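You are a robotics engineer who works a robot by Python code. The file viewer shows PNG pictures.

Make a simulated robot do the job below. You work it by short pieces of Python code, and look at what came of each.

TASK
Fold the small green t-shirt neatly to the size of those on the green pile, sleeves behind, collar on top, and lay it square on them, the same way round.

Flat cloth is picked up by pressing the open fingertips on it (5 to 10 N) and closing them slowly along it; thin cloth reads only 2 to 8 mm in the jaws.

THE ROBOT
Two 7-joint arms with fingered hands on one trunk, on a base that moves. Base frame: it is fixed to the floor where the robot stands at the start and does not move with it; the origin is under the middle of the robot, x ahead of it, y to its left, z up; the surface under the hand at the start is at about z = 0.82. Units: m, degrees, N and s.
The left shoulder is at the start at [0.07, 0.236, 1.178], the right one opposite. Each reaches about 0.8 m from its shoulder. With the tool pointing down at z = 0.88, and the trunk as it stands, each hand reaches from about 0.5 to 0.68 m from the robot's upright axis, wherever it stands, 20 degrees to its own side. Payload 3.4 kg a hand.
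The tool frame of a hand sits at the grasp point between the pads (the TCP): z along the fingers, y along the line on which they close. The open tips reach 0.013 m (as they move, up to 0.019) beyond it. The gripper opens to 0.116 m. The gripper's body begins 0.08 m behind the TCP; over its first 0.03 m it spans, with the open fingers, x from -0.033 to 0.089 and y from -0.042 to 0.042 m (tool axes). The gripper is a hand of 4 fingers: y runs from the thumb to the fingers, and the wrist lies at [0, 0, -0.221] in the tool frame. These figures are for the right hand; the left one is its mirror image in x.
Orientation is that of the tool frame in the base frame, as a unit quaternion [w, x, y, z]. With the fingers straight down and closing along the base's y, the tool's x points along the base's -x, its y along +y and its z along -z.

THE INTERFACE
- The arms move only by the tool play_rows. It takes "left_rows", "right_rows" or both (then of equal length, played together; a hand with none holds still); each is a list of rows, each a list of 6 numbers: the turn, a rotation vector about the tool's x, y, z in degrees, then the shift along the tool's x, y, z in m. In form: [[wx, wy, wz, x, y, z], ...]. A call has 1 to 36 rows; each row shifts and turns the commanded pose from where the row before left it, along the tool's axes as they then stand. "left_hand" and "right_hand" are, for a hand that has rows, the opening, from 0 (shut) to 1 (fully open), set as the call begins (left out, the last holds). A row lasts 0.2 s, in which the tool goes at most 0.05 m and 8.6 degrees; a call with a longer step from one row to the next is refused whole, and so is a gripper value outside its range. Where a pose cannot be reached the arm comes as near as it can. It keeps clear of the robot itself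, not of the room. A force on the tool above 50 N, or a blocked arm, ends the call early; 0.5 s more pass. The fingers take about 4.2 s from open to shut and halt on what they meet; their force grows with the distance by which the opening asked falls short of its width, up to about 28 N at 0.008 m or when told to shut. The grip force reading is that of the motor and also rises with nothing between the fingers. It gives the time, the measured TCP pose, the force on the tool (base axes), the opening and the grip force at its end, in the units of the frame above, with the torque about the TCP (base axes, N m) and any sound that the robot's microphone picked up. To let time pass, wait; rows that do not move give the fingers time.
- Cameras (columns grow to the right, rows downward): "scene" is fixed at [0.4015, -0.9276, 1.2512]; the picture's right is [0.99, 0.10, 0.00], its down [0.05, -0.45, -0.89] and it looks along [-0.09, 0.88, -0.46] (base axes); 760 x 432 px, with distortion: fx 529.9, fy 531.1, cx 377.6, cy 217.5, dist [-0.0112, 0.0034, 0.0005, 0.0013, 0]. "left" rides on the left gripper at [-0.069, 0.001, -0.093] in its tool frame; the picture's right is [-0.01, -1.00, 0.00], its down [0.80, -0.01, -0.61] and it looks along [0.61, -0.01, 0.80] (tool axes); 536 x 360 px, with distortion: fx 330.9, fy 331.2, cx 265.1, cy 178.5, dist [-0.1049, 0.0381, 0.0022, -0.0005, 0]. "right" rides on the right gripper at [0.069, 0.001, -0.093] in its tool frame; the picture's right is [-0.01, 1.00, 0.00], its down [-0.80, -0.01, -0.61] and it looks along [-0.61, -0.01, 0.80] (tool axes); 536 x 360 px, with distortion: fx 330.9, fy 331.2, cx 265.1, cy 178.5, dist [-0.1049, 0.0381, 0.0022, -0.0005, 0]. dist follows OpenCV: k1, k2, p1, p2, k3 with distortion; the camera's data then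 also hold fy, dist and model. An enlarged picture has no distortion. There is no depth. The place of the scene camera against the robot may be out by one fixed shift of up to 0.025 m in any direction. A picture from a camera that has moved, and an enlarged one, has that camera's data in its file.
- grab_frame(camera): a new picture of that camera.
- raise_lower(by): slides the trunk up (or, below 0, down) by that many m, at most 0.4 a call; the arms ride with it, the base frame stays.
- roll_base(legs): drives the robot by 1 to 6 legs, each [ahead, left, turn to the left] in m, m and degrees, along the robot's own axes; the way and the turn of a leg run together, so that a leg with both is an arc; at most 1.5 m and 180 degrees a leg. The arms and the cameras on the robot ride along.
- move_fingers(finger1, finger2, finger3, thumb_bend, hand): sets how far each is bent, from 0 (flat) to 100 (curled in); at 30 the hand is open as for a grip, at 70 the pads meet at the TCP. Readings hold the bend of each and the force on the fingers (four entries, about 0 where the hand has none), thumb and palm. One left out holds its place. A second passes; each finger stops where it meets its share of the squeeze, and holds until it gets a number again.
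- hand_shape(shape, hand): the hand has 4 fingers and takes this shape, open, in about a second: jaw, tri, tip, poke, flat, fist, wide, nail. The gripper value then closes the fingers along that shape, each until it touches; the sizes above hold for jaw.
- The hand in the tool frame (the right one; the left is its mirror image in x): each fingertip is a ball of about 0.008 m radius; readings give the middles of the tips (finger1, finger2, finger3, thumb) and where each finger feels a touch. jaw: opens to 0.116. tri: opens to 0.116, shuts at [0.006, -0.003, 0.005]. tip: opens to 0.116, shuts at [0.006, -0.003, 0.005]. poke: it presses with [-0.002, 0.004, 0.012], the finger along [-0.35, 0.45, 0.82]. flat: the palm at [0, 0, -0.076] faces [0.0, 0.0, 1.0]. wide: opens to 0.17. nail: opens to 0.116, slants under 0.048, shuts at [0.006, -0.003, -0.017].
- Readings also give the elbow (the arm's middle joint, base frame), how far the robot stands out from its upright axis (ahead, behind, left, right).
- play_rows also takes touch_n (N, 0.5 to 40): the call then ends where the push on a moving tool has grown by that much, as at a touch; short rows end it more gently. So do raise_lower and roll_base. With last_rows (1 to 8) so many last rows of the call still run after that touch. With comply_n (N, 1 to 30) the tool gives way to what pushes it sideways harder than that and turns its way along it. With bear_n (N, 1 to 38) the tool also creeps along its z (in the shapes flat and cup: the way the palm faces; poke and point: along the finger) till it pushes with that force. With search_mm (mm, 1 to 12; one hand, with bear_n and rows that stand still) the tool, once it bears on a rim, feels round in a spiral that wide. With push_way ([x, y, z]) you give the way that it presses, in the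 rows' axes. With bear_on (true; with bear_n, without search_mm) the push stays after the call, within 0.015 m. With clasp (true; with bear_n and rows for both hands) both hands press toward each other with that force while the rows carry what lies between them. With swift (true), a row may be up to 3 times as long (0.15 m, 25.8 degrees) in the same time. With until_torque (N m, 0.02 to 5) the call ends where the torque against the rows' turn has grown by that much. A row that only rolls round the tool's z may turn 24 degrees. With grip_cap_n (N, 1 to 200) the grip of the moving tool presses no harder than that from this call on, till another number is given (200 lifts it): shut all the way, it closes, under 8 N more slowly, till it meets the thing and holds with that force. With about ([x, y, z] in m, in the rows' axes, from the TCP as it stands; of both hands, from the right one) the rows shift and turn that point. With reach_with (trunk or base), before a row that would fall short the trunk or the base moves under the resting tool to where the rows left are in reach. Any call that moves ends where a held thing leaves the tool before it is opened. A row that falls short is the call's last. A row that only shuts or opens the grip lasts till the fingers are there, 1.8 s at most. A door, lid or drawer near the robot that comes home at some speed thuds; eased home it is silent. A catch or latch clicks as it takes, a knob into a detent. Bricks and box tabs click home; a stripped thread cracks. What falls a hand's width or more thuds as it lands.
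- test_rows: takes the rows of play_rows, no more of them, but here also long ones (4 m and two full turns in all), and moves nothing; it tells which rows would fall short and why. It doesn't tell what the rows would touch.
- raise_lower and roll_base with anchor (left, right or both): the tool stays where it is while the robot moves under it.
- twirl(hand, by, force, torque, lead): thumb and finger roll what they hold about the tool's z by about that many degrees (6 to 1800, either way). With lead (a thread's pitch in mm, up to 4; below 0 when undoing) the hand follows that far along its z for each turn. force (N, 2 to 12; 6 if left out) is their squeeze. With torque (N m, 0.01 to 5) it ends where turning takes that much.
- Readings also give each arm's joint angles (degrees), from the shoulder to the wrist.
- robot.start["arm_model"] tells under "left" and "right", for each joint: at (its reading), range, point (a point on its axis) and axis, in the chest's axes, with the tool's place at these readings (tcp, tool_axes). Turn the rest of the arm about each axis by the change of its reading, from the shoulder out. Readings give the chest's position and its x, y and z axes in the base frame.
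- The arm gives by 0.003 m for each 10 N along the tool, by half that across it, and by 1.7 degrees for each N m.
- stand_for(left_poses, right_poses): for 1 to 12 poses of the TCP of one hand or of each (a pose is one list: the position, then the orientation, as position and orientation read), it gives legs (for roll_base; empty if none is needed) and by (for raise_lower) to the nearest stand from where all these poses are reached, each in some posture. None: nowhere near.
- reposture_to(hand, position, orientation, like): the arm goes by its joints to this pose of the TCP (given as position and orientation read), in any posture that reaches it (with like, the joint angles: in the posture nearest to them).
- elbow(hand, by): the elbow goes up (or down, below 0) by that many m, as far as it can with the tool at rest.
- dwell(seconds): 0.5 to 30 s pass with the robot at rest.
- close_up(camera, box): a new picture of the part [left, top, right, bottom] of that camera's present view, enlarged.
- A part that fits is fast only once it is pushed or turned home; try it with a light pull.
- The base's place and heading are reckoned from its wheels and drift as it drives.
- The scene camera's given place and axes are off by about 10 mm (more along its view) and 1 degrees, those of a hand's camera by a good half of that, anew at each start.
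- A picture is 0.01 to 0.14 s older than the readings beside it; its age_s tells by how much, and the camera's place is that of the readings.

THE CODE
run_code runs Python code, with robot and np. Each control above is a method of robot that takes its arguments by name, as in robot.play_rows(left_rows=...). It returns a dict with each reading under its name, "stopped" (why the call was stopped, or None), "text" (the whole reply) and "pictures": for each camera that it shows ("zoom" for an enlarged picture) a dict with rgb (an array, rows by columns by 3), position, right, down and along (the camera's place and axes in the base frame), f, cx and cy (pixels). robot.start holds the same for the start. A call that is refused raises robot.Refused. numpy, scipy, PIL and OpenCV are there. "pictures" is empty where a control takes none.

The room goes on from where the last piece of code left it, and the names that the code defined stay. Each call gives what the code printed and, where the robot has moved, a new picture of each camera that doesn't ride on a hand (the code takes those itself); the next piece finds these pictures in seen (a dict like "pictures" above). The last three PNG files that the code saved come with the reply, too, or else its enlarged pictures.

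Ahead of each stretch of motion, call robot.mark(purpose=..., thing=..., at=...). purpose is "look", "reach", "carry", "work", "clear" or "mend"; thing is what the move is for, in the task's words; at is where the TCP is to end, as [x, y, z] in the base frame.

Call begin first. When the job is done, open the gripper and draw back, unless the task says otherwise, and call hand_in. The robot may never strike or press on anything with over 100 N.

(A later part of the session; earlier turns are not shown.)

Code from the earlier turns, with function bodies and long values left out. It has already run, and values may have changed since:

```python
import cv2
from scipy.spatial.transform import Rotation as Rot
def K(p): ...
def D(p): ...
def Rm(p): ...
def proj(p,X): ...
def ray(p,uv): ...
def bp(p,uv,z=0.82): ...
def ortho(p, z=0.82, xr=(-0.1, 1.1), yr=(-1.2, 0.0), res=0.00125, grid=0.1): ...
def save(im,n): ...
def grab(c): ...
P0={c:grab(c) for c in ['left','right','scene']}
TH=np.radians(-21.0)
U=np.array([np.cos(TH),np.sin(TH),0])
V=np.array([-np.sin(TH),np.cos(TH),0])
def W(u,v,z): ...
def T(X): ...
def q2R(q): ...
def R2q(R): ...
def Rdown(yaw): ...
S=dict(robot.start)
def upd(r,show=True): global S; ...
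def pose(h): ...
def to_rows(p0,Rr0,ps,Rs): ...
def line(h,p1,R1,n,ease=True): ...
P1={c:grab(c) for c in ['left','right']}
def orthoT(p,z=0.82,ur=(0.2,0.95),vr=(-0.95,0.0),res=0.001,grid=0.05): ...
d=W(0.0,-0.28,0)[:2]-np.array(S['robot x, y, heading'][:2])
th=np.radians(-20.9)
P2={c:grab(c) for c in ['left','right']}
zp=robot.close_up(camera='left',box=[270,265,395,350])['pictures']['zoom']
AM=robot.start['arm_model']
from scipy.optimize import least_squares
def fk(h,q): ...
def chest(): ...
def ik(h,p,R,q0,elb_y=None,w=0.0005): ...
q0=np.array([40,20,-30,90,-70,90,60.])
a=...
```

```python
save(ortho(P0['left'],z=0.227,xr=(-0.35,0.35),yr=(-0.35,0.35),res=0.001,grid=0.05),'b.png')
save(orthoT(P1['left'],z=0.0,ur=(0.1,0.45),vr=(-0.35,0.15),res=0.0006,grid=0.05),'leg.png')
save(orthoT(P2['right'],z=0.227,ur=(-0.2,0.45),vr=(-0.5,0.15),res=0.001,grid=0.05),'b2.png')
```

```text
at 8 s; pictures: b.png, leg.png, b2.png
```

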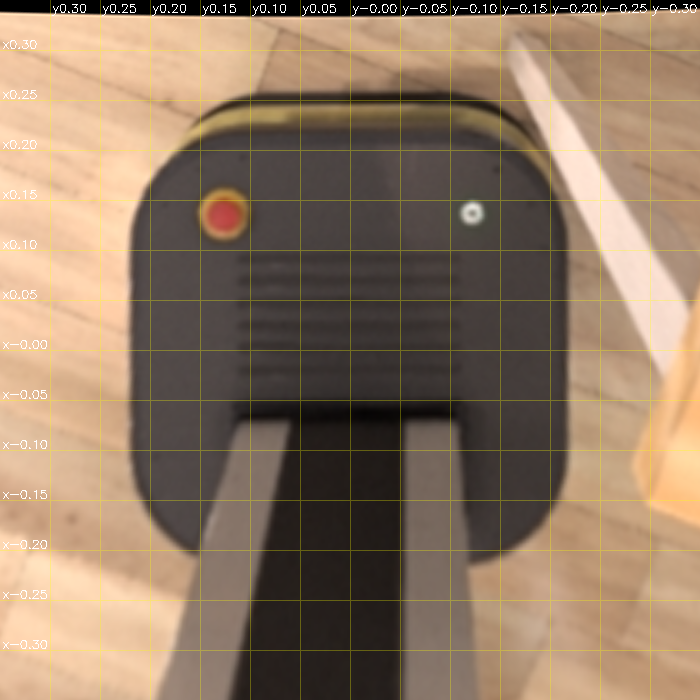

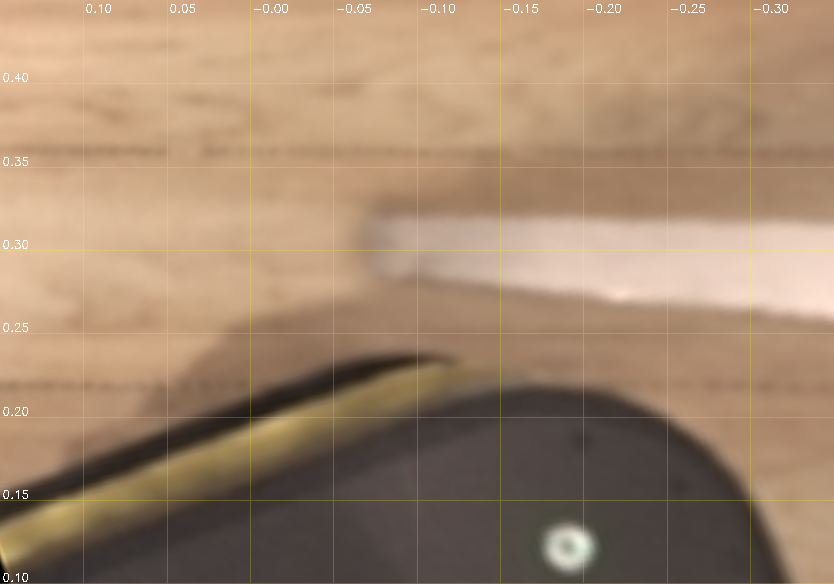

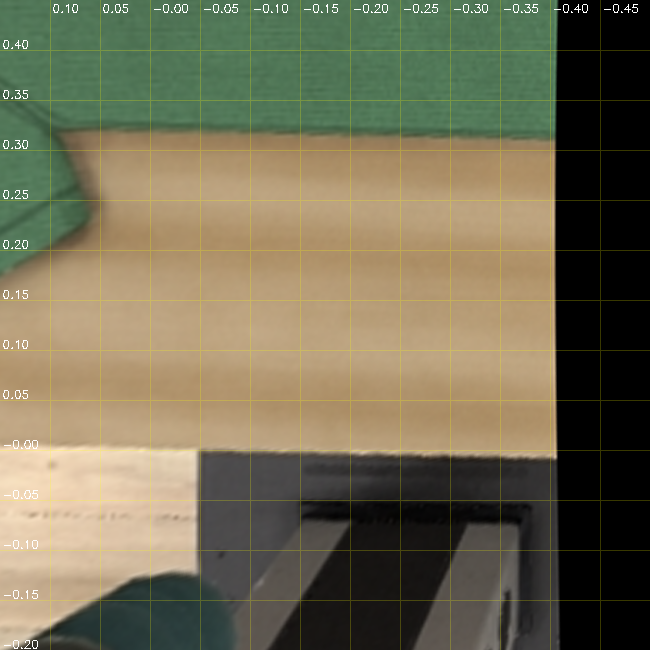

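```python
def base(): 
    x,y,h=S['robot x, y, heading']; return np.array([x,y,0.]),h
def rel(p):
    b,h=base(); return b+Rot.from_euler('z',h,degrees=True).apply(p)
robot.mark(purpose='reach',thing='small green t-shirt',at=[float(x) for x in W(0.52,-0.37,0.99)])
r=upd(robot.roll_base(legs=[[0.0,0.08,0.0]]))
q,e,a,pts=ik('right',np.array([0.52,-0.17,0.99-1.298]),Rdown(90),np.array([43,20,-35,83,-140,110,30.]),-0.315); print(q,e,a)
tp=rel([0.52,-0.17,0.99]); tR=Rdown(90+base()[1])
try:
    r=upd(robot.reposture_to(hand='right',position=[float(x) for x in tp],orientation=[float(x) for x in R2q(tR)],like=[float(x) for x in q]))
except robot.Refused as ex: print('refused',ex)
```

```text
t 10.3 stopped None
  left uvz [ 0.4631 -0.0145  1.1401] yaw/tilt [89.1  0.1  0.1] F [ 0.2 -0.   0.1] open 0.1159 grip 0.1 elb [0.267 0.223 1.358] j [109, 49, -102, 106, -77, 89, 55]
  right uvz [ 0.4584 -0.4045  1.1405] yaw/tilt [89.2  0.1  0.2] F [-1.1 -0.3 -0.3] open 0.1159 grip 0.0 elb [ 0.236 -0.599  1.443] j [-44, 140, 45, 106, -60, 72, 48]
  base [-0.0682, -0.1835, -22.0] out [0.54, 0.26, 0.49, 0.48] chest z 1.2977
[  43.68857183   20.59349853  -35.87569964   84.87258603 -139.18122169
  110.44367728   33.37222013] 3.094937323294569e-08 4.12583614511259e-06
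t 13.8 stopped None
  left uvz [ 0.463  -0.0128  1.1399] yaw/tilt [89.1  0.2  0.1] F [0.3 0.1 0.2] open 0.1159 grip 0.0 elb [0.266 0.224 1.359] j [109, 50, -102, 106, -77, 89, 55]
  right uvz [ 0.519  -0.3735  0.9899] yaw/tilt [88.8 -0.2  0. ] F [-1.3 -0.5 -0.3] open 0.1159 grip 0.2 elb [ 0.268 -0.537  1.138] j [47, 25, -42, 87, -132, 108, 38]
  base [-0.0682, -0.1835, -22.0] out [0.6, 0.26, 0.5, 0.41] chest z 1.2981
at 14 s; pictures: scene
```

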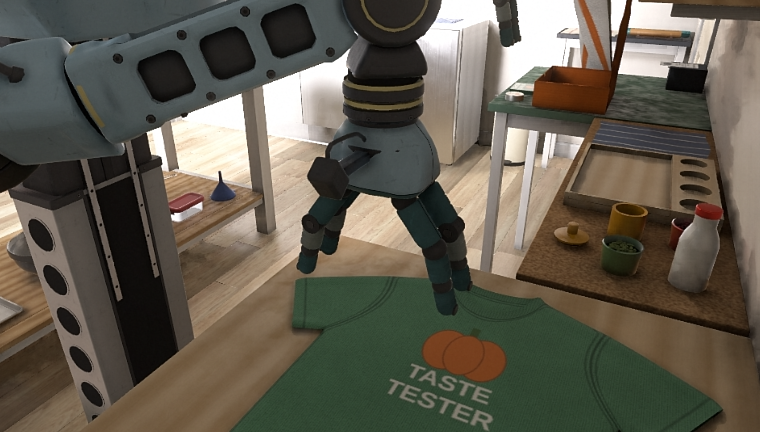

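```python
robot.mark(purpose='reach',thing='small green t-shirt',at=[float(x) for x in W(0.63,-0.53,0.99)])
r=upd(robot.roll_base(legs=[[0.03,-0.162,0.0],[0.085,0,0]]))
print(T(base()[0]))
P3={c:grab(c) for c in ['left','right']}
save(orthoT(P3['left']),'o_l.png'); save(orthoT(P3['right'],vr=(-0.6,0.0)),'o_r.png'); save(P3['left']['rgb'],'l.png')
```

```text
t 16.5 stopped None
  left uvz [ 0.5786 -0.1763  1.1385] yaw/tilt [89.2  0.2  0.3] F [-0.2  0.5  0. ] open 0.1159 grip 0.0 elb [0.379 0.06  1.358] j [109, 49, -102, 106, -77, 89, 55]
  right uvz [ 0.6357 -0.5377  0.9886] yaw/tilt [89.1 -0.1  0.3] F [-0.2 -0.4 -0.2] open 0.1159 grip 0.2 elb [ 0.383 -0.7    1.138] j [47, 25, -42, 86, -132, 108, 38]
  base [-0.0233, -0.3819, -21.4] out [0.6, 0.26, 0.5, 0.41] chest z 1.298
[ 0.1151083  -0.36488434  0.        ]
at 16 s; pictures: scene, o_l.png, o_r.png, l.png
```

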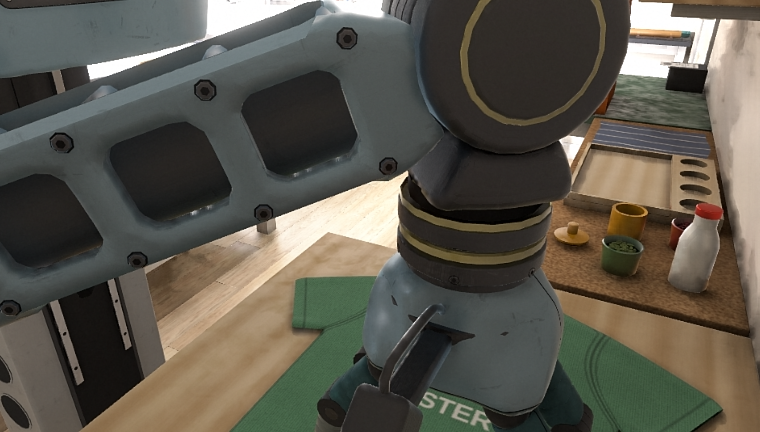

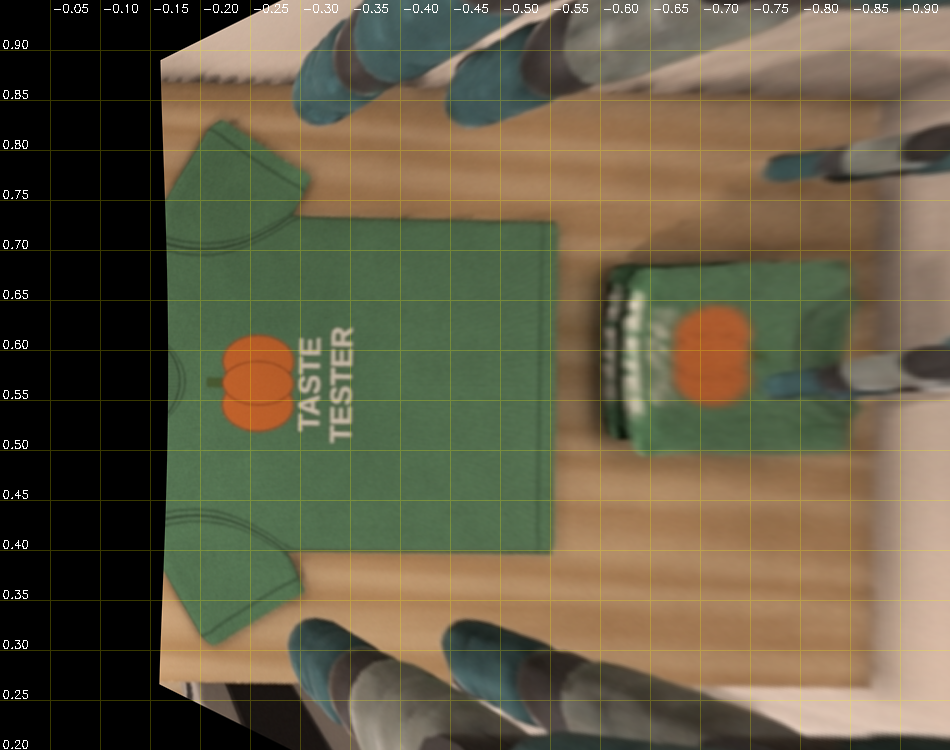

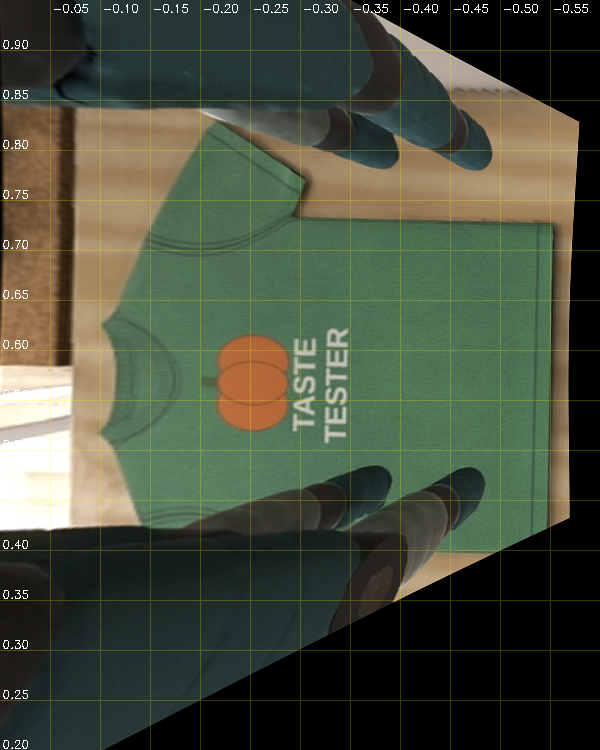

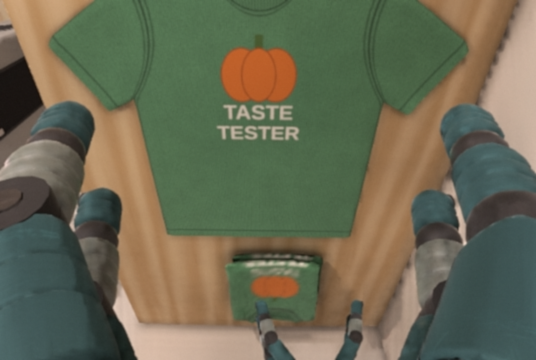

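```python
def RT(yaw,tilt_u=0,tilt_v=0):
    # yaw in table frame; tilt_u>0: fingers lean toward +u; tilt_v>0: toward +v
    return Rot.from_rotvec(U*np.radians(tilt_v))*Rot.from_rotvec(-V*np.radians(tilt_u))*Rdown(yaw+np.degrees(TH))
print(T(RT(90,30).apply([0,0,1])),T(RT(90,0,30).apply([0,0,1])))
def L(x): return [float(a) for a in x]
gl=W(0.660,-0.155,0.860); gr=W(0.653,-0.520,0.860)
Lr=line('left',gl,RT(88.9),12); Rr=line('right',gr,RT(88.9),12)
t=robot.test_rows(left_rows=Lr+[[0,0,0,0,0,0.035]],right_rows=Rr+[[0,0,0,0,0,0.035]])['text']; print(t)
if t.startswith('every row'):
    robot.mark(purpose='reach',thing='small green t-shirt',at=L(W(0.660,-0.155,0.838)))
    r=upd(robot.play_rows(left_rows=Lr,right_rows=Rr,left_hand=0.43,right_hand=0.43))
    print(S['left_fingertips'],S['right_fingertips'])
    P4={c:grab(c) for c in ['left','right']}
    for c in P4: save(P4[c]['rgb'],f'{c}.png')
```

```text
[ 5.00000000e-01 -1.83513787e-17 -8.66025404e-01] [ 2.92976144e-17  5.00000000e-01 -8.66025404e-01]
every row is in reach
left fingertips at the last pose, as now bent (base frame): [[0.505, -0.338, 0.821], [0.49, -0.373, 0.821], [0.613, -0.423, 0.821], [0.627, -0.388, 0.821]]
right fingertips at the last pose, as now bent (base frame): [[0.353, -0.712, 0.821], [0.368, -0.677, 0.821], [0.49, -0.727, 0.821], [0.476, -0.762, 0.821]]
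t 19.3 stopped None
  left uvz [ 0.6579 -0.1543  0.8604] yaw/tilt [88.8 -0.   0.4] F [-0.5  0.5  0.7] open 0.0501 grip 0.0 elb [ 0.429 -0.015  1.233] j [77, 30, -111, 66, -89, 61, 37]
  right uvz [ 0.6516 -0.52    0.8604] yaw/tilt [89.1  0.2 -0.3] F [-0.3  0.1 -0.1] open 0.049 grip 0.1 elb [ 0.383 -0.667  1.123] j [45, 18, -53, 65, -136, 86, 34]
  base [-0.0233, -0.3819, -21.4] out [0.61, 0.26, 0.42, 0.38] chest z 1.2991
[[-0.0192, 0.0326, 0.0034], [0.0196, 0.0328, 0.0031], [0.0195, -0.033, 0.0034], [-0.019, -0.0332, 0.0049]] [[0.0189, 0.0334, 0.0042], [-0.0188, 0.0333, 0.0049], [-0.0184, -0.0328, 0.005], [0.0191, -0.0333, 0.0047]]
at 19 s; pictures: scene, left.png, right.png
```

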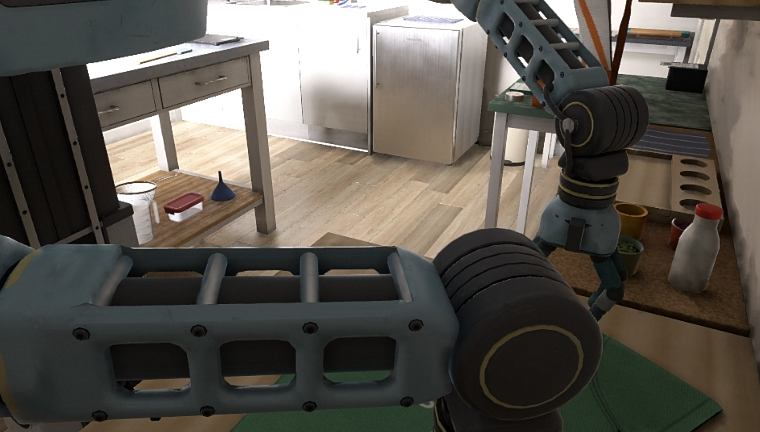

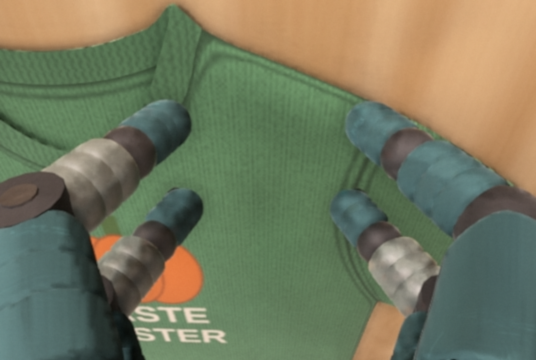

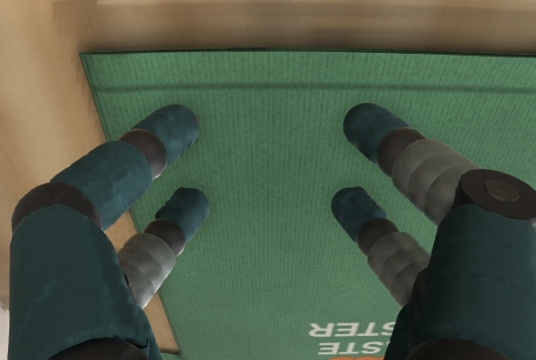

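```python
def tips(h):
    p,R=pose(h); return p+R.apply(np.array(S[h+'_fingertips']))
def mark_pts(im,pts,ur,vr,res,col=(255,0,0),rad=0.008):
    for t in np.atleast_2d(pts): cv2.circle(im,(int((vr[1]-t[1])/res),int((ur[1]-t[0])/res)),max(2,int(rad/res)),col,1)
    return im
for h,vr in [('left',(-0.3,-0.06)),('right',(-0.6,-0.36))]:
    ur=(0.54,0.78); im=orthoT(P4[h],z=0.823,ur=ur,vr=vr,res=0.0004,grid=0.02)
    save(mark_pts(im,T(tips(h)),ur,vr,0.0004),f'o_{h}.png')
```

```text
at 19 s; pictures: o_left.png, o_right.png
```

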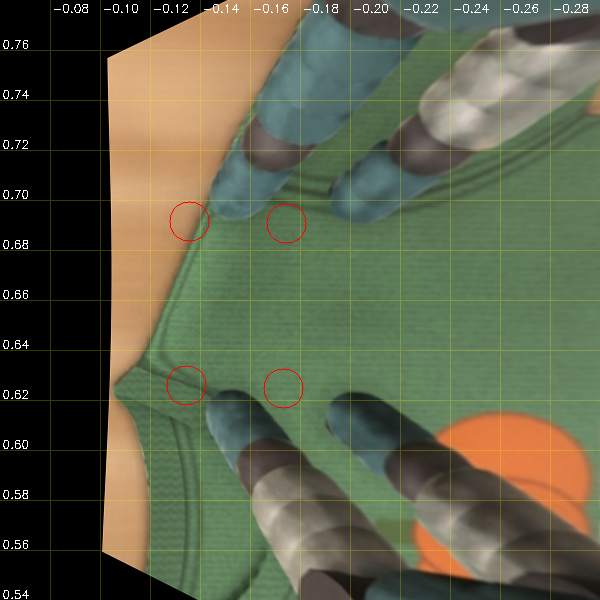

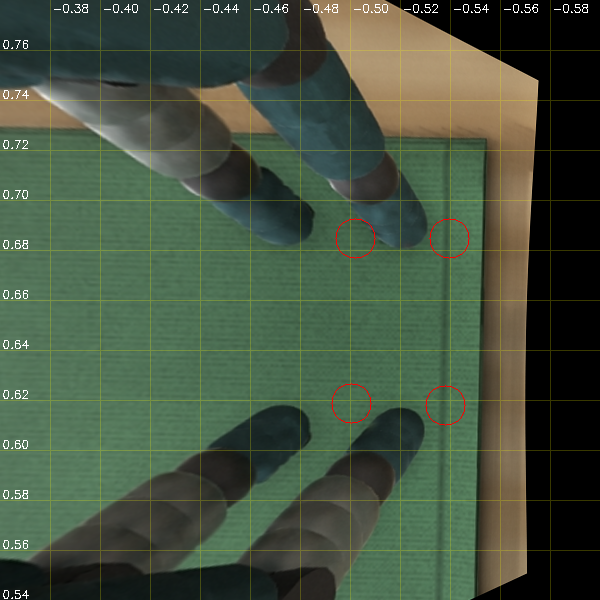

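```python
robot.mark(purpose='reach',thing='small green t-shirt',at=L(W(0.6585,-0.167,0.836)))
Lr=line('left',W(0.659,-0.167,0.845),RT(88.9),3,False)+[[0,0,0,0,0,0.003]]*7
Rr=line('right',W(0.6505,-0.520,0.845),RT(88.9),3,False)+[[0,0,0,0,0,0.003]]*7
r=upd(robot.play_rows(left_rows=Lr,right_rows=Rr,touch_n=4))
print(S['left_finger forces'],S['right_finger forces'])
ZR=[0,0,0,0,0,0]
r=upd(robot.play_rows(left_rows=[ZR]*4,right_rows=[ZR]*4,bear_n=7))
print(r['text'][:200]);print(S['left_finger forces'],S['right_finger forces'])
print(T(tips('left')),T(tips('right')))
```

```text
t 21.7 stopped stopped in row 9 (right hand): the force on the tool changed by as much as was asked; the commanded pose now lies on the row's line, as far along as the tool got
  left uvz [ 0.6596 -0.1679  0.8356] yaw/tilt [88.8 -0.  -0.6] F [0.4 0.4 1.4] open 0.0503 grip 0.0 elb [ 0.432 -0.032  1.217] j [74, 26, -111, 61, -90, 58, 37]
  right uvz [ 0.6508 -0.5199  0.836 ] yaw/tilt [88.6 -0.2 -0.1] F [-0.9 -0.1  1.1] open 0.0496 grip 0.1 elb [ 0.382 -0.659  1.119] j [44, 17, -54, 60, -136, 82, 33]
  base [-0.0233, -0.3818, -21.4] out [0.61, 0.26, 0.41, 0.37] chest z 1.299
[0.0, 0.1, 0.1, 0.1, 0.0, 0.0] [0.1, 0.0, 0.1, 0.1, 0.1, 0.0]
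t 23.1 stopped None
  left uvz [ 0.6592 -0.1674  0.8353] yaw/tilt [88.8  0.  -0.3] F [ 1.4 -0.   5.8] open 0.0498 grip 0.0 elb [ 0.432 -0.034  1.216] j [73, 26, -111, 60, -90, 58, 36]
  right uvz [ 0.6503 -0.52    0.8351] yaw/tilt [88.6 -0.2 -0.1] F [ 0.4 -0.5  8.3] open 0.0496 grip 0.0 elb [ 0.383 -0.657  1.119] j [44, 16, -54, 59, -136, 82, 32]
  base [-0.0233, -0.3819, -21.4] out [0.61, 0.26, 0.41, 0.37] chest z 1.2992
t: 23.1
left_position: [0.5554, -0.3925, 0.8353]
left_orientation: [0.001, -0.558, 0.83, -0.002]
left_wrist_force: [1.3, -0.5, 5.8]
left_mean force: [0.64, -0.8, 4.99]
left_wrist_torque: [0.05, 0.27, 
[0.1, 0.1, 0.0, 0.0, 0.0, 0.0] [0.1, 0.0, 0.0, 0.1, 0.0, 0.1]
[[ 0.62678236 -0.1480274   0.83024389]
 [ 0.62670426 -0.18603396  0.82996873]
 [ 0.69177788 -0.18756755  0.83205753]
 [ 0.69277398 -0.14908075  0.83053642]] [[ 0.61648687 -0.53802345  0.83076289]
 [ 0.61752858 -0.50033559  0.83018847]
 [ 0.68369447 -0.50258443  0.82963375]
 [ 0.68316212 -0.53988554  0.83041061]]
at 23 s; pictures: scene
```

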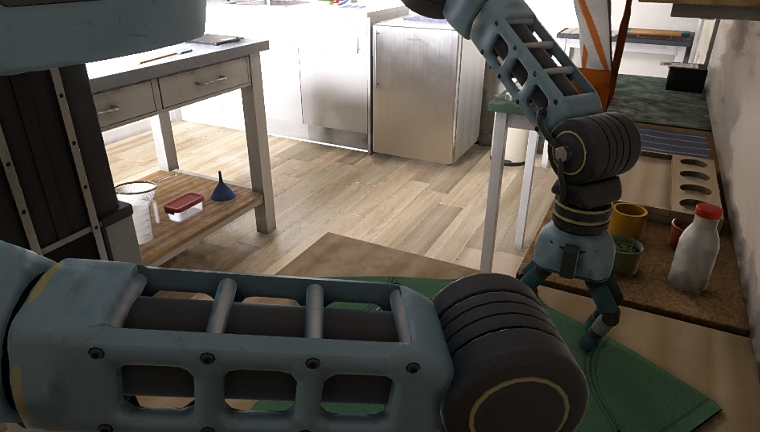

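```python
robot.mark(purpose='work',thing='small green t-shirt',at=L(pose('left')[0]))
r=upd(robot.play_rows(left_rows=[ZR]*11,right_rows=[ZR]*11,bear_n=7,left_hand=0,right_hand=0))
print(S['left_finger forces'],S['right_finger forces'])
print(S['left_fingertips'],S['right_fingertips'])
def hands(n=''):
    P={c:grab(c) for c in ['left','right']}
    save(np.concatenate([P['left']['rgb'],P['right']['rgb']],1),f'hands{n}.png'); return P
P5=hands()
```

```text
t 28.0 stopped None
  left uvz [ 0.6593 -0.1675  0.8337] yaw/tilt [88.8  0.1 -0.5] F [-0.6  0.1  7.2] open 0.0034 grip 27.8 elb [ 0.432 -0.035  1.215] j [73, 26, -111, 60, -90, 58, 36]
  right uvz [ 0.6504 -0.5198  0.8354] yaw/tilt [88.6 -0.5 -0.1] F [0.6 0.2 6.5] open 0.0 grip 27.5 elb [ 0.382 -0.659  1.119] j [44, 17, -54, 59, -136, 82, 32]
  base [-0.0233, -0.3818, -21.4] out [0.59, 0.26, 0.4, 0.37] chest z 1.2991
[0.1, 0.0, 0.0, 0.1, 0.0, 0.1] [0.0, 0.0, 0.1, 0.0, 0.0, 0.0]
[[-0.0192, 0.0165, 0.003], [0.019, 0.0106, 0.0019], [0.0195, -0.0045, 0.0015], [-0.0178, 0.0, 0.0036]] [[0.0187, 0.0166, 0.0038], [-0.019, 0.0122, 0.0052], [-0.0189, -0.0055, 0.0044], [0.0185, -0.0005, 0.0036]]
at 28 s; pictures: scene, hands.png
```

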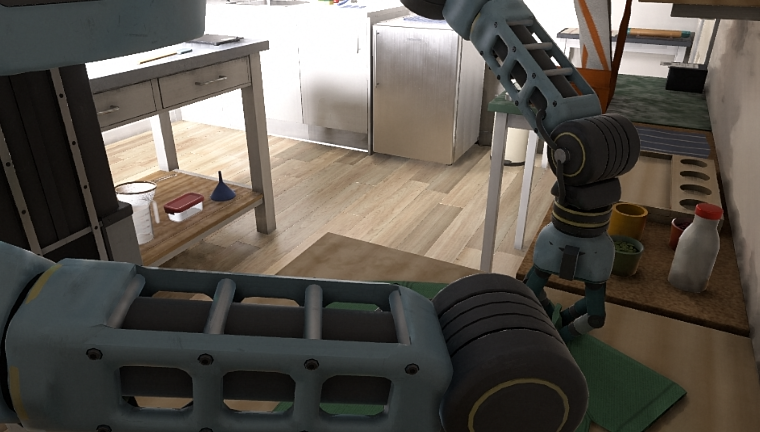

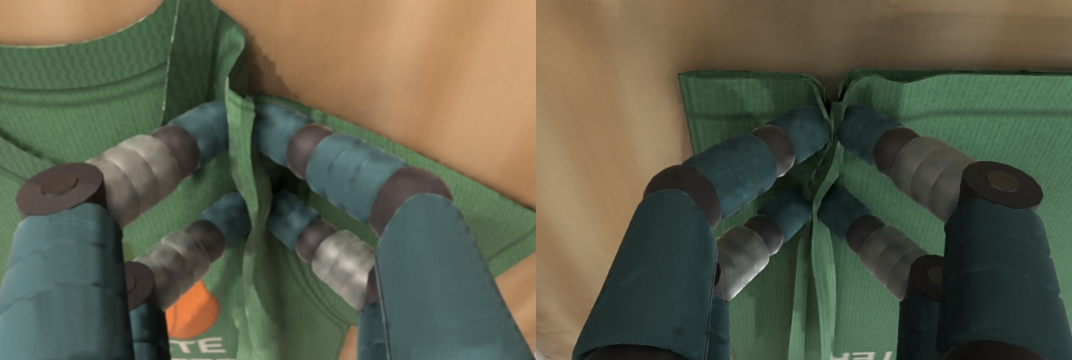

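```python
a=robot.close_up(camera='left',box=[130,0,360,155])['pictures']['zoom']['rgb']; b=robot.close_up(camera='right',box=[170,40,420,208])['pictures']['zoom']['rgb']
save(np.concatenate([a,b],1),'z.png')
from scipy.interpolate import PchipInterpolator
def path(h,wps,ns):
    """wps: list of (u,v,z,yaw,tilt_u,tilt_v); smooth curve from the present pose; ns rows per stretch"""
    p0,Ra=pose(h)
    R_w=[Ra]+[RT(*w[3:]) for w in wps]
    rv=np.array([(R*Ra.inv()).as_rotvec() for R in R_w])
    P=np.array([p0]+[W(*w[:3]) for w in wps]); k=np.r_[0,np.cumsum(ns)]
    Pt=T(P)
    s=np.arange(1,k[-1]+1)
    ps=PchipInterpolator(k,Pt)(s); rs=PchipInterpolator(k,rv)(s)
    return to_rows(p0,Ra,[W(*p) for p in ps],[Rot.from_rotvec(r)*Ra for r in rs])
def both(wl,wr,ns): return path('left',wl,ns),path('right',wr,ns)
w=[(0.662,0.90,0),(0.69,1.03,20),(0.78,1.175,45),(0.60,0.99,45),(0.36,0.845,40)]
Lr,Rr=both([(u,-0.167,z,88.9,t,0) for u,z,t in w],[(u-0.008,-0.52,z,88.9,t,0) for u,z,t in w],[4,5,7,8,10])
print(robot.test_rows(left_rows=Lr,right_rows=Rr)['text'])
```

```text
left hand would fall short: row 25, 26, 27, 28, 29, 30, 31, 32, 33, 34 (row 25: joint 3, 5 at its end (1 is at the shoulder); short by 0.014 m and 0.0 degrees; another posture of the arm reaches the last pose; with reach_with the robot looks for a place from which the rows are in reach)
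right hand would fall short: row 27, 28, 29, 30, 31, 32, 33, 34 (row 27: joint 3, 5 at its end (1 is at the shoulder); short by 0.03 m and 0.0 degrees; another posture of the arm reaches the last pose; with reach_with the robot looks for a place from which the rows are in reach)
left fingertips at the last pose, as now bent (base frame): [[0.273, -0.264, 0.829], [0.262, -0.301, 0.833], [0.274, -0.305, 0.843], [0.284, -0.27, 0.84]]
right fingertips at the last pose, as now bent (base frame): [[0.125, -0.626, 0.828], [0.143, -0.592, 0.831], [0.156, -0.597, 0.843], [0.138, -0.63, 0.839]]
at 28 s; pictures: scene, z.png
```

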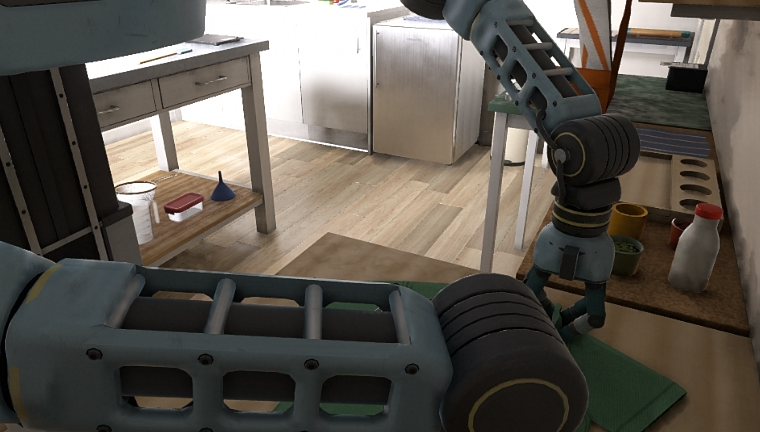

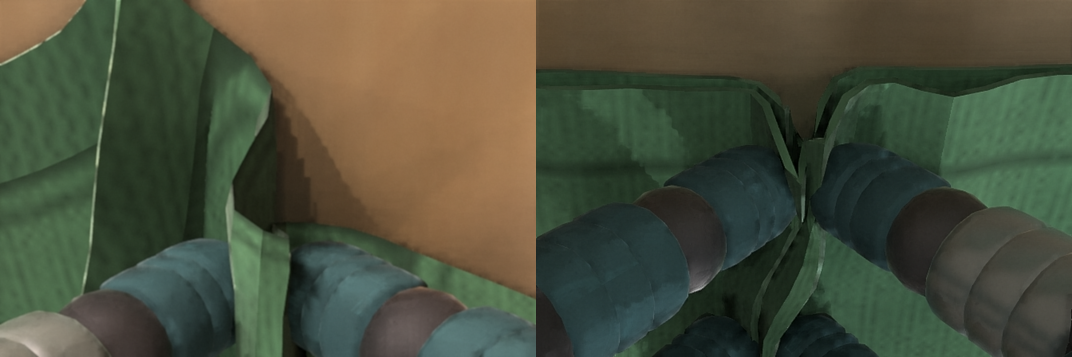

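```python
for w in ([(0.662,0.90,0),(0.68,1.03,12),(0.76,1.175,30),(0.59,1.0,22),(0.37,0.845,15)],
          [(0.662,0.90,0),(0.68,1.03,12),(0.76,1.175,30),(0.59,1.0,25),(0.37,0.845,25)],
          [(0.662,0.90,0),(0.68,1.03,12),(0.76,1.175,30),(0.59,1.0,15),(0.37,0.845,0)]):
    Lr,Rr=both([(u,-0.167,z,88.9,t,0) for u,z,t in w],[(u-0.008,-0.52,z,88.9,t,0) for u,z,t in w],[4,5,7,8,10])
    print(robot.test_rows(left_rows=Lr,right_rows=Rr)['text'].split('left fingertips')[0]);print()
```

```text
every row is in reach


left hand would fall short: row 32, 33, 34 (row 32: joint 3, 5 at its end (1 is at the shoulder); short by 0.026 m and 0.0 degrees; another posture of the arm reaches the last pose; with reach_with the robot looks for a place from which the rows are in reach)
right hand would fall short: row 33, 34 (row 33: joint 3, 5 at its end (1 is at the shoulder); short by 0.017 m and 0.0 degrees; another posture of the arm reaches the last pose; with reach_with the robot looks for a place from which the rows are in reach)


every row is in reach
at 28 s; pictures: scene
```

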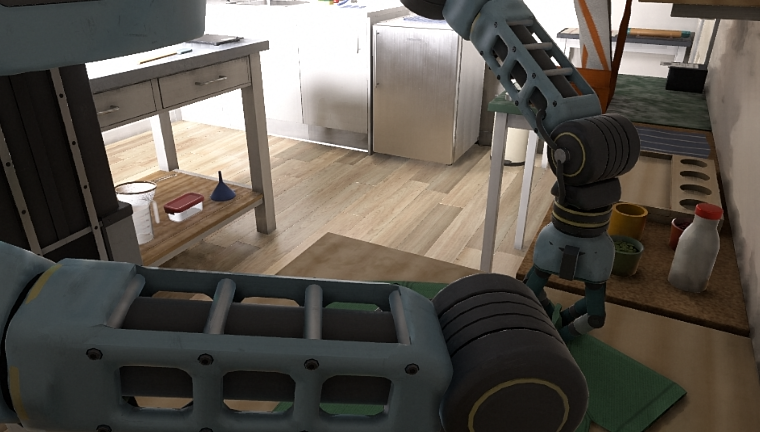

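```python
p=P0['scene']; d=ray(p,[(752,12),(700,17),(675,17)]); o=T(p['position']); dT=T(d); print('shelf on wall plane',o+dT*((0.87-o[0])/dT[:,0])[:,None])
w=[(0.662,0.90,0),(0.68,1.03,14),(0.75,1.175,33)]
Lr,Rr=both([(u,-0.167,z,88.9,t,0) for u,z,t in w],[(u-0.008,-0.52,z,88.9,t,0) for u,z,t in w],[5,6,8])
robot.mark(purpose='work',thing='small green t-shirt',at=L(W(0.75,-0.167,1.175)))
r=upd(robot.play_rows(left_rows=Lr,right_rows=Rr))
P6=hands()
```

```text
shelf on wall plane [[0.87       0.68923168 1.12901499]
 [0.87       2.55738971 0.93255088]
 [0.87       9.86311417 0.20304586]]
t 33.0 stopped None
  left uvz [ 0.7497 -0.1668  1.1721] yaw/tilt [ 89.2  -0.8 -33. ] F [-1.1  0.2 -0.4] open 0.0032 grip 28.2 elb [0.4   0.038 1.356] j [106, 43, -102, 92, -104, 68, 52]
  right uvz [ 0.743  -0.5176  1.1711] yaw/tilt [ 89.2  -0.3 -32.7] F [-0.9  1.  -0.4] open 0.0 grip 28.1 elb [ 0.423 -0.706  1.221] j [68, 27, -48, 90, -137, 96, 43]
  base [-0.0233, -0.3819, -21.4] out [0.66, 0.26, 0.47, 0.42] chest z 1.2999
at 33 s; pictures: scene, hands.png
```

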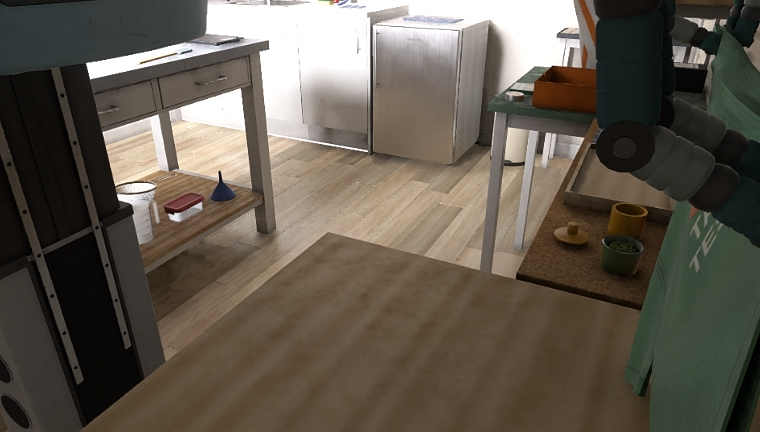

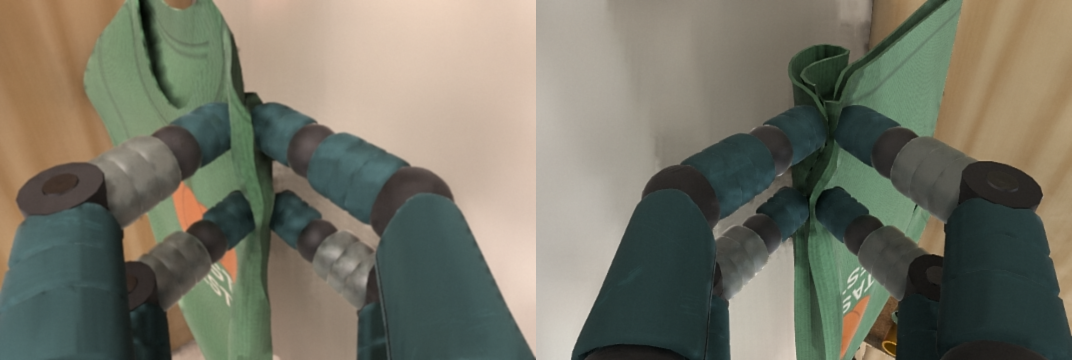

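```python
def zoom(c,box): return robot.close_up(camera=c,box=box)['pictures']['zoom']
a=zoom('scene',[520,200,760,432]); save(a['rgb'],'z1.png')
b=zoom('right',[200,0,440,160]); c=zoom('left',[50,0,320,180]); save(np.concatenate([c['rgb'],b['rgb']],1),'z2.png')
sp=grab('scene'); print(T(bp(sp,[(640,393)],0.82)),T(bp(sp,[(640,393)],0.84)))
```

```text
[[ 0.76830542 -0.21481743  0.82      ]] [[ 0.76547974 -0.23834918  0.84      ]]
at 37 s; pictures: z1.png, z2.png
```

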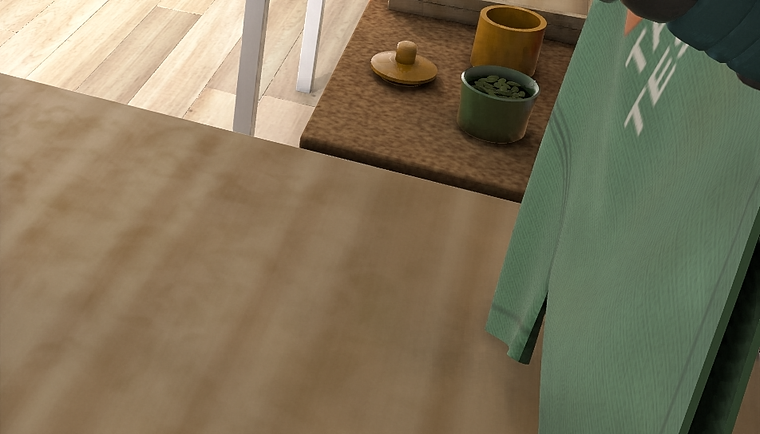

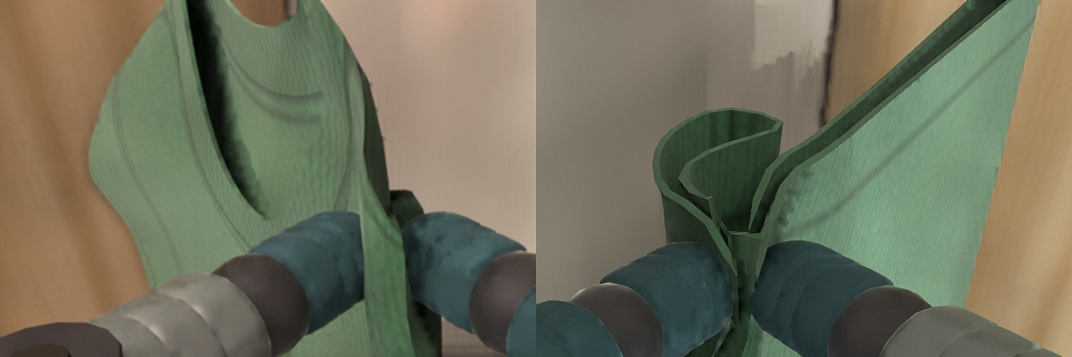

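```python
def sim(h,q,p,R,rows,ch=None,wts=None):
    c,Rc=ch or chest(); q=np.array(q,float); out=[]; rg=np.array(AM[h]['range']); wts=np.ones(7) if wts is None else np.array(wts,float)
    for row in rows:
        for k in range(2):
            p=p+R.apply(np.array(row[3:])/2); R=R*Rot.from_rotvec(np.radians(row[:3])/2)
            for it in range(3):
                pts,Rr=fk(h,q); e=np.r_[Rc.inv().apply(p-c)-pts[-1],((Rc.inv()*R)*Rr.inv()).as_rotvec()]
                J=np.zeros((6,7))
                for i in range(7):
                    dq=q.copy(); dq[i]+=0.05; p2,R2=fk(h,dq); J[:,i]=np.r_[p2[-1]-pts[-1],(R2*Rr.inv()).as_rotvec()]/0.05
                q=np.clip(q+wts*(np.linalg.pinv(J*wts)@e),rg[:,0],rg[:,1])
        out.append((q.copy(),T(c+Rc.apply(fk(h,q)[0][3]))))
    return out
o=sim('right',[44,17,-54,59,-136,82,32],W(0.6504,-0.5198,0.8354),RT(88.6),Rr); print(np.round(o[-1][0]),o[-1][1])
o=sim('left',[73,26,-111,60,-90,58,36],W(0.6593,-0.1675,0.8337),RT(88.8),Lr); print(np.round(o[-1][0]),o[-1][1])
w=[(0.58,1.0,22),(0.37,0.848,15)]
Lr,Rr=both([(u,-0.167,z,88.9,t,0) for u,z,t in w],[(u-0.007,-0.52,z,88.9,t,0) for u,z,t in w],[10,12])
for q,e in sim('right',S['right_joint angles'],*pose('right'),Rr)[1::2]: print(np.round(q),np.round(e,3))
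print(robot.test_rows(left_rows=Lr,right_rows=Rr)['text'].split('left fingertips')[0])
```

```text
[  65.   25.  -45.   91. -140.   98.   41.] [ 0.42610531 -0.69759355  1.21211565]
[ 108.   42. -103.   90. -102.   68.   51.] [0.40416422 0.0358525  1.3595598 ]
[  61.   31.  -49.   98. -137.   97.   47.] [ 0.409 -0.721  1.199]
[  55.   34.  -49.  106. -137.   97.   50.] [ 0.391 -0.736  1.18 ]
[  50.   38.  -50.  112. -138.   96.   54.] [ 0.371 -0.749  1.165]
[  44.   41.  -52.  118. -139.   95.   57.] [ 0.35  -0.761  1.153]
[  39.   44.  -53.  123. -141.   94.   60.] [ 0.33  -0.772  1.144]
[  33.   47.  -56.  127. -144.   92.   64.] [ 0.31  -0.782  1.138]
[  28.   49.  -58.  130. -148.   90.   67.] [ 0.29  -0.79   1.134]
[  23.   51.  -62.  133. -153.   87.   70.] [ 0.271 -0.796  1.131]
[  19.   53.  -65.  134. -159.   85.   73.] [ 0.254 -0.801  1.128]
[  14.   54.  -69.  135. -164.   82.   76.] [ 0.237 -0.805  1.127]
[  14.   56.  -77.  135. -164.   80.   81.] [ 0.231 -0.808  1.129]
every row is in reach
at 38 s; pictures: scene
```

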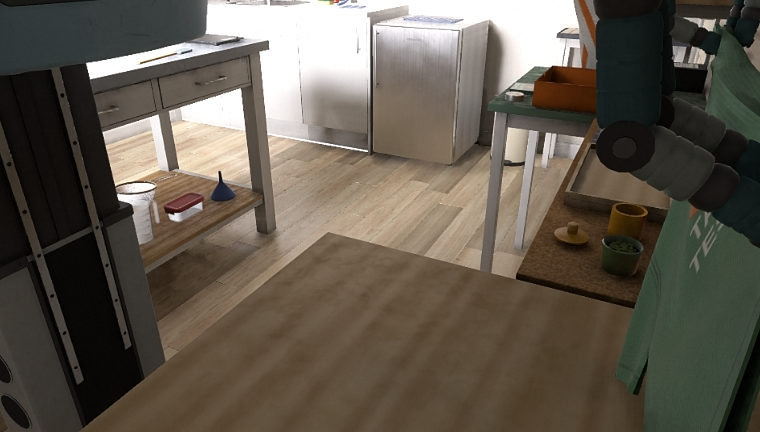

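```python
w=[(0.56,0.975,20)]
Lr,Rr=both([(u,-0.167,z,88.9,t,0) for u,z,t in w],[(u-0.007,-0.52,z,88.9,t,0) for u,z,t in w],[12])
o=sim('right',S['right_joint angles'],*pose('right'),Rr); print(np.round(o[-1][0]),np.round(o[-1][1],3))
for uend,tl in [(0.475,15),(0.475,25),(0.475,5)]:
    ps=[W(0.553+(uend-0.56)*k,-0.52,0.975+(0.846-0.975)*k) for k in np.linspace(0,1,7)[1:]]; Rs=[RT(88.9,20+(tl-20)*k) for k in np.linspace(0,1,7)[1:]]
    o2=sim('right',o[-1][0],W(0.553,-0.52,0.975),RT(88.9,20),to_rows(W(0.553,-0.52,0.975),RT(88.9,20),ps,Rs)); print(tl,np.round(o2[-1][0]),np.round(o2[-1][1],3))
```

```text
[  35.   45.  -55.  124. -142.   92.   62.] [ 0.318 -0.776  1.139]
15 [  20.   47.  -65.  120. -157.   78.   68.] [ 0.265 -0.783  1.113]
25 [  19.   50.  -72.  123. -164.   73.   76.] [ 0.257 -0.792  1.119]
5 [  24.   44.  -62.  115. -144.   83.   62.] [ 0.282 -0.772  1.11 ]
at 38 s; pictures: none, as the robot has not moved
```

```python
c0,Rc0=chest()
for du,dv in [(-0.08,0.045),(-0.095,0.055)]:
  for h,v,off in [('right',-0.52,-0.007),('left',-0.167,0)]:
    q=S[h+'_joint angles']; p,R=pose(h)
    for k in np.linspace(0,1,5)[1:]:
        q=sim(h,q,p,R,[ZR],ch=(c0+W(du*k,dv*k,0),Rc0))[-1][0]
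    rows=path(h,[(0.58+off,v,1.0,88.9,22,0),(0.37+off,v,0.848,88.9,12,0)],[8,10])
    o=sim(h,q,p,R,rows,ch=(c0+W(du,dv,0),Rc0))
    print(du,dv,h,np.round(q),'->',np.round(o[-1][0]),np.round(o[-1][1],3))
```

```text
-0.08 0.045 right [  75.   21.  -48.   63. -137.   84.   28.] -> [  14.   57.  -60.  126. -152.   74.   65.] [ 0.159 -0.771  1.141]
-0.08 0.045 left [ 102.   22. -100.   59. -100.   65.   41.] -> [  74.   45. -124.  123. -141.   63.   98.] [0.311 0.092 1.226]
-0.095 0.055 right [  77.   19.  -48.   56. -137.   82.   24.] -> [  15.   58.  -58.  123. -149.   73.   62.] [ 0.146 -0.762  1.143]
-0.095 0.055 left [100.  17. -99.  51. -99.  65.  37.] -> [  75.   42. -123.  120. -139.   62.   97.] [0.305 0.092 1.227]
at 38 s; pictures: none, as the robot has not moved
```

```python
robot.mark(purpose='work',thing='small green t-shirt',at=L(W(0.37,-0.167,0.848)))
r=upd(robot.roll_base(legs=[[-0.09,0.05,0]],anchor='both'))
w=[(0.58,1.0,22),(0.37,0.848,12)]
Lr,Rr=both([(u,-0.167,z,88.9,t,0) for u,z,t in w],[(u-0.007,-0.52,z,88.9,t,0) for u,z,t in w],[11,14])
o=sim('right',S['right_joint angles'],*pose('right'),Rr); ev=min(e[1] for q,e in o); print('elbow v',ev)
t=robot.test_rows(left_rows=Lr,right_rows=Rr)['text']; print(t.split('left fingertips')[0])
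if t.startswith('every row') and ev>-0.78:
    r=upd(robot.play_rows(left_rows=Lr,right_rows=Rr))
    P7=hands()
```

```text
t 40.8 stopped None
  left uvz [ 0.7539 -0.1682  1.1721] yaw/tilt [ 89.1  -0.9 -33. ] F [-1.4  0.4 -0.2] open 0.0032 grip 26.9 elb [ 0.365 -0.014  1.345] j [101, 20, -98, 56, -100, 66, 39]
  right uvz [ 0.7468 -0.5181  1.1715] yaw/tilt [ 89.2  -0.3 -32.7] F [-0.4  0.8  0.2] open 0.0 grip 27.4 elb [ 0.358 -0.628  1.256] j [76, 21, -49, 60, -136, 83, 26]
  base [-0.0853, -0.3002, -21.3] out [0.75, 0.26, 0.37, 0.39] chest z 1.2999
elbow v -0.767177137857936
every row is in reach

t 47.4 stopped None
  left uvz [ 0.3701 -0.1667  0.8482] yaw/tilt [ 89.1  -0.3 -12.1] F [-0.2 -0.4  0.3] open 0.0032 grip 28.2 elb [0.305 0.093 1.224] j [74, 44, -122, 121, -141, 63, 97]
  right uvz [ 0.3625 -0.5197  0.8482] yaw/tilt [ 88.7  -0.4 -12. ] F [-1.  -0.4  0.3] open 0.0 grip 27.7 elb [ 0.153 -0.768  1.142] j [16, 58, -60, 125, -151, 74, 64]
  base [-0.0853, -0.3002, -21.3] out [0.38, 0.26, 0.48, 0.52] chest z 1.2991
at 48 s; pictures: scene, hands.png
```

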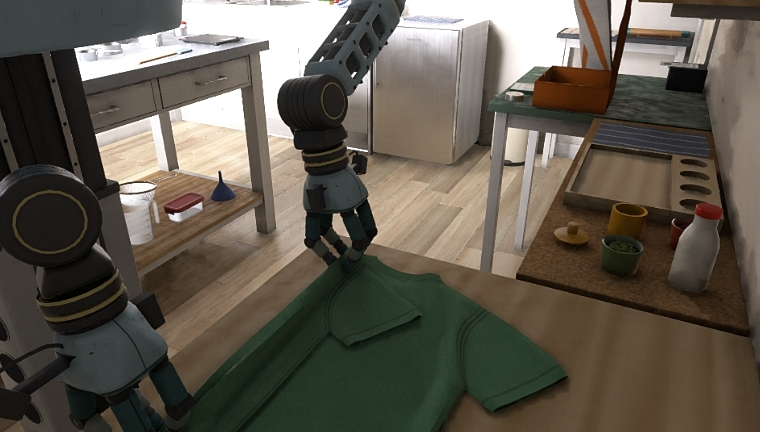

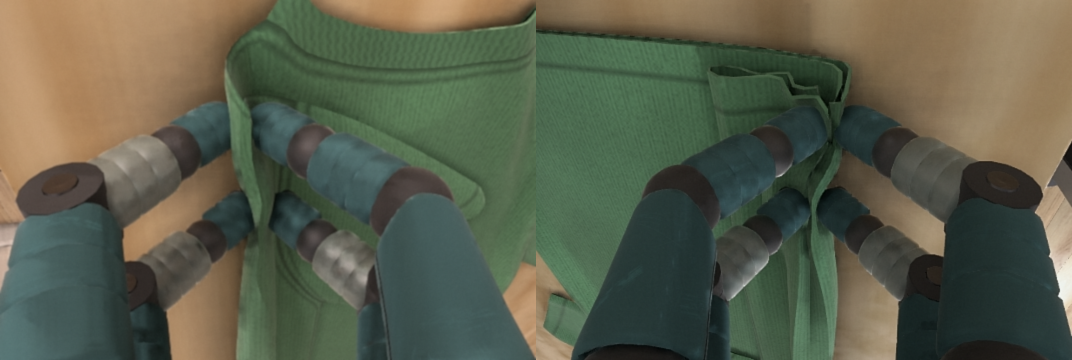

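```python
robot.mark(purpose='clear',thing='small green t-shirt',at=L(W(0.43,-0.167,0.95)))
w=[(0.358,0.843,12),(0.335,0.846,10)]
Lr,Rr=both([(u,-0.167,z,88.9,t,0) for u,z,t in w],[(u-0.007,-0.52,z,88.9,t,0) for u,z,t in w],[4,5])
r=upd(robot.play_rows(left_rows=Lr,right_rows=Rr,left_hand=0.36,right_hand=0.36))
P8=hands()
```

```text
t 50.2 stopped None
  left uvz [ 0.3347 -0.1667  0.846 ] yaw/tilt [ 88.6   0.1 -10. ] F [0.4 0.1 0.1] open 0.0424 grip 0.0 elb [0.296 0.099 1.217] j [71, 45, -123, 126, -143, 64, 99]
  right uvz [ 0.3275 -0.5204  0.846 ] yaw/tilt [ 89.3  -0.1 -10.1] F [-0.2  0.2  0.4] open 0.043 grip 0.0 elb [ 0.142 -0.775  1.148] j [12, 60, -61, 129, -152, 74, 67]
  base [-0.0853, -0.3002, -21.3] out [0.36, 0.26, 0.49, 0.53] chest z 1.2991
at 50 s; pictures: scene, hands.png
```

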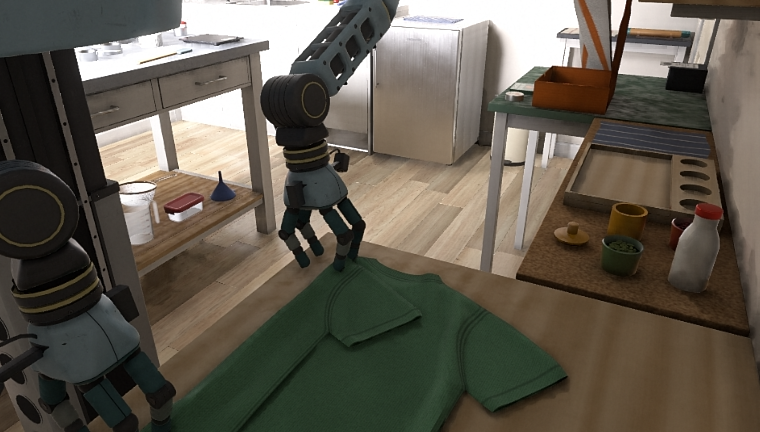

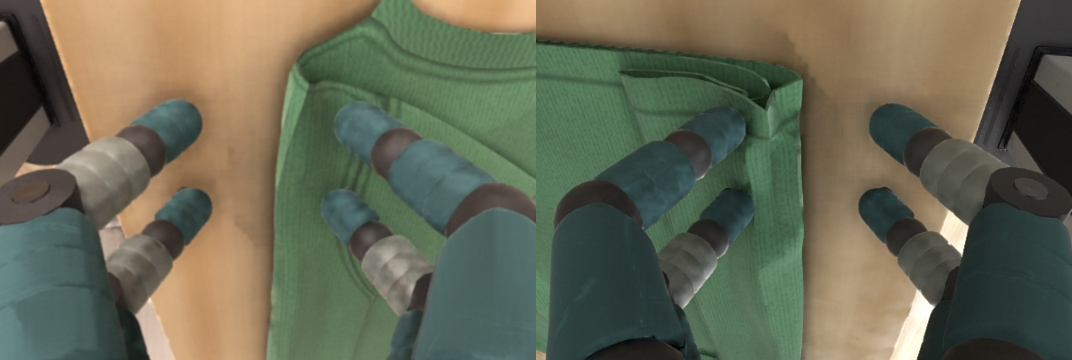

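```python
robot.mark(purpose='reach',thing='small green t-shirt',at=L(W(0.50,-0.14,1.03)))
Lr,Rr=both([(0.345,-0.167,0.89,88.9,8,0),(0.49,-0.14,1.03,88.9,0,0)],[(0.338,-0.52,0.89,88.9,8,0),(0.47,-0.52,1.0,88.9,0,0)],[3,8])
o=sim('right',S['right_joint angles'],*pose('right'),Rr); ev=min(e[1] for q,e in o); print('elbow v',ev)
if ev>-0.79:
    r=upd(robot.play_rows(left_rows=Lr,right_rows=Rr))
    P9={c:grab(c) for c in ['left','right','scene']}
    ur=(0.25,0.8);vr=(-0.62,-0.04)
    for c in P9: save(orthoT(P9[c],z=0.825,ur=ur,vr=vr,res=0.0007),f'o_{c}.png')
```

```text
elbow v -0.7780810342195218
t 52.9 stopped None
  left uvz [ 0.4909 -0.1408  1.0302] yaw/tilt [89.  -0.1  0.2] F [-0.1  0.1 -0.2] open 0.0424 grip 0.1 elb [0.312 0.1   1.312] j [95, 47, -105, 106, -89, 79, 58]
  right uvz [ 0.4707 -0.5205  1.    ] yaw/tilt [88.8 -0.1  0.2] F [-0.5 -0.5 -1.1] open 0.0429 grip 0.1 elb [ 0.253 -0.729  1.161] j [43, 45, -48, 110, -118, 104, 50]
  base [-0.0853, -0.3002, -21.3] out [0.52, 0.26, 0.48, 0.49] chest z 1.2996
at 53 s; pictures: scene, o_left.png, o_right.png, o_scene.png
```

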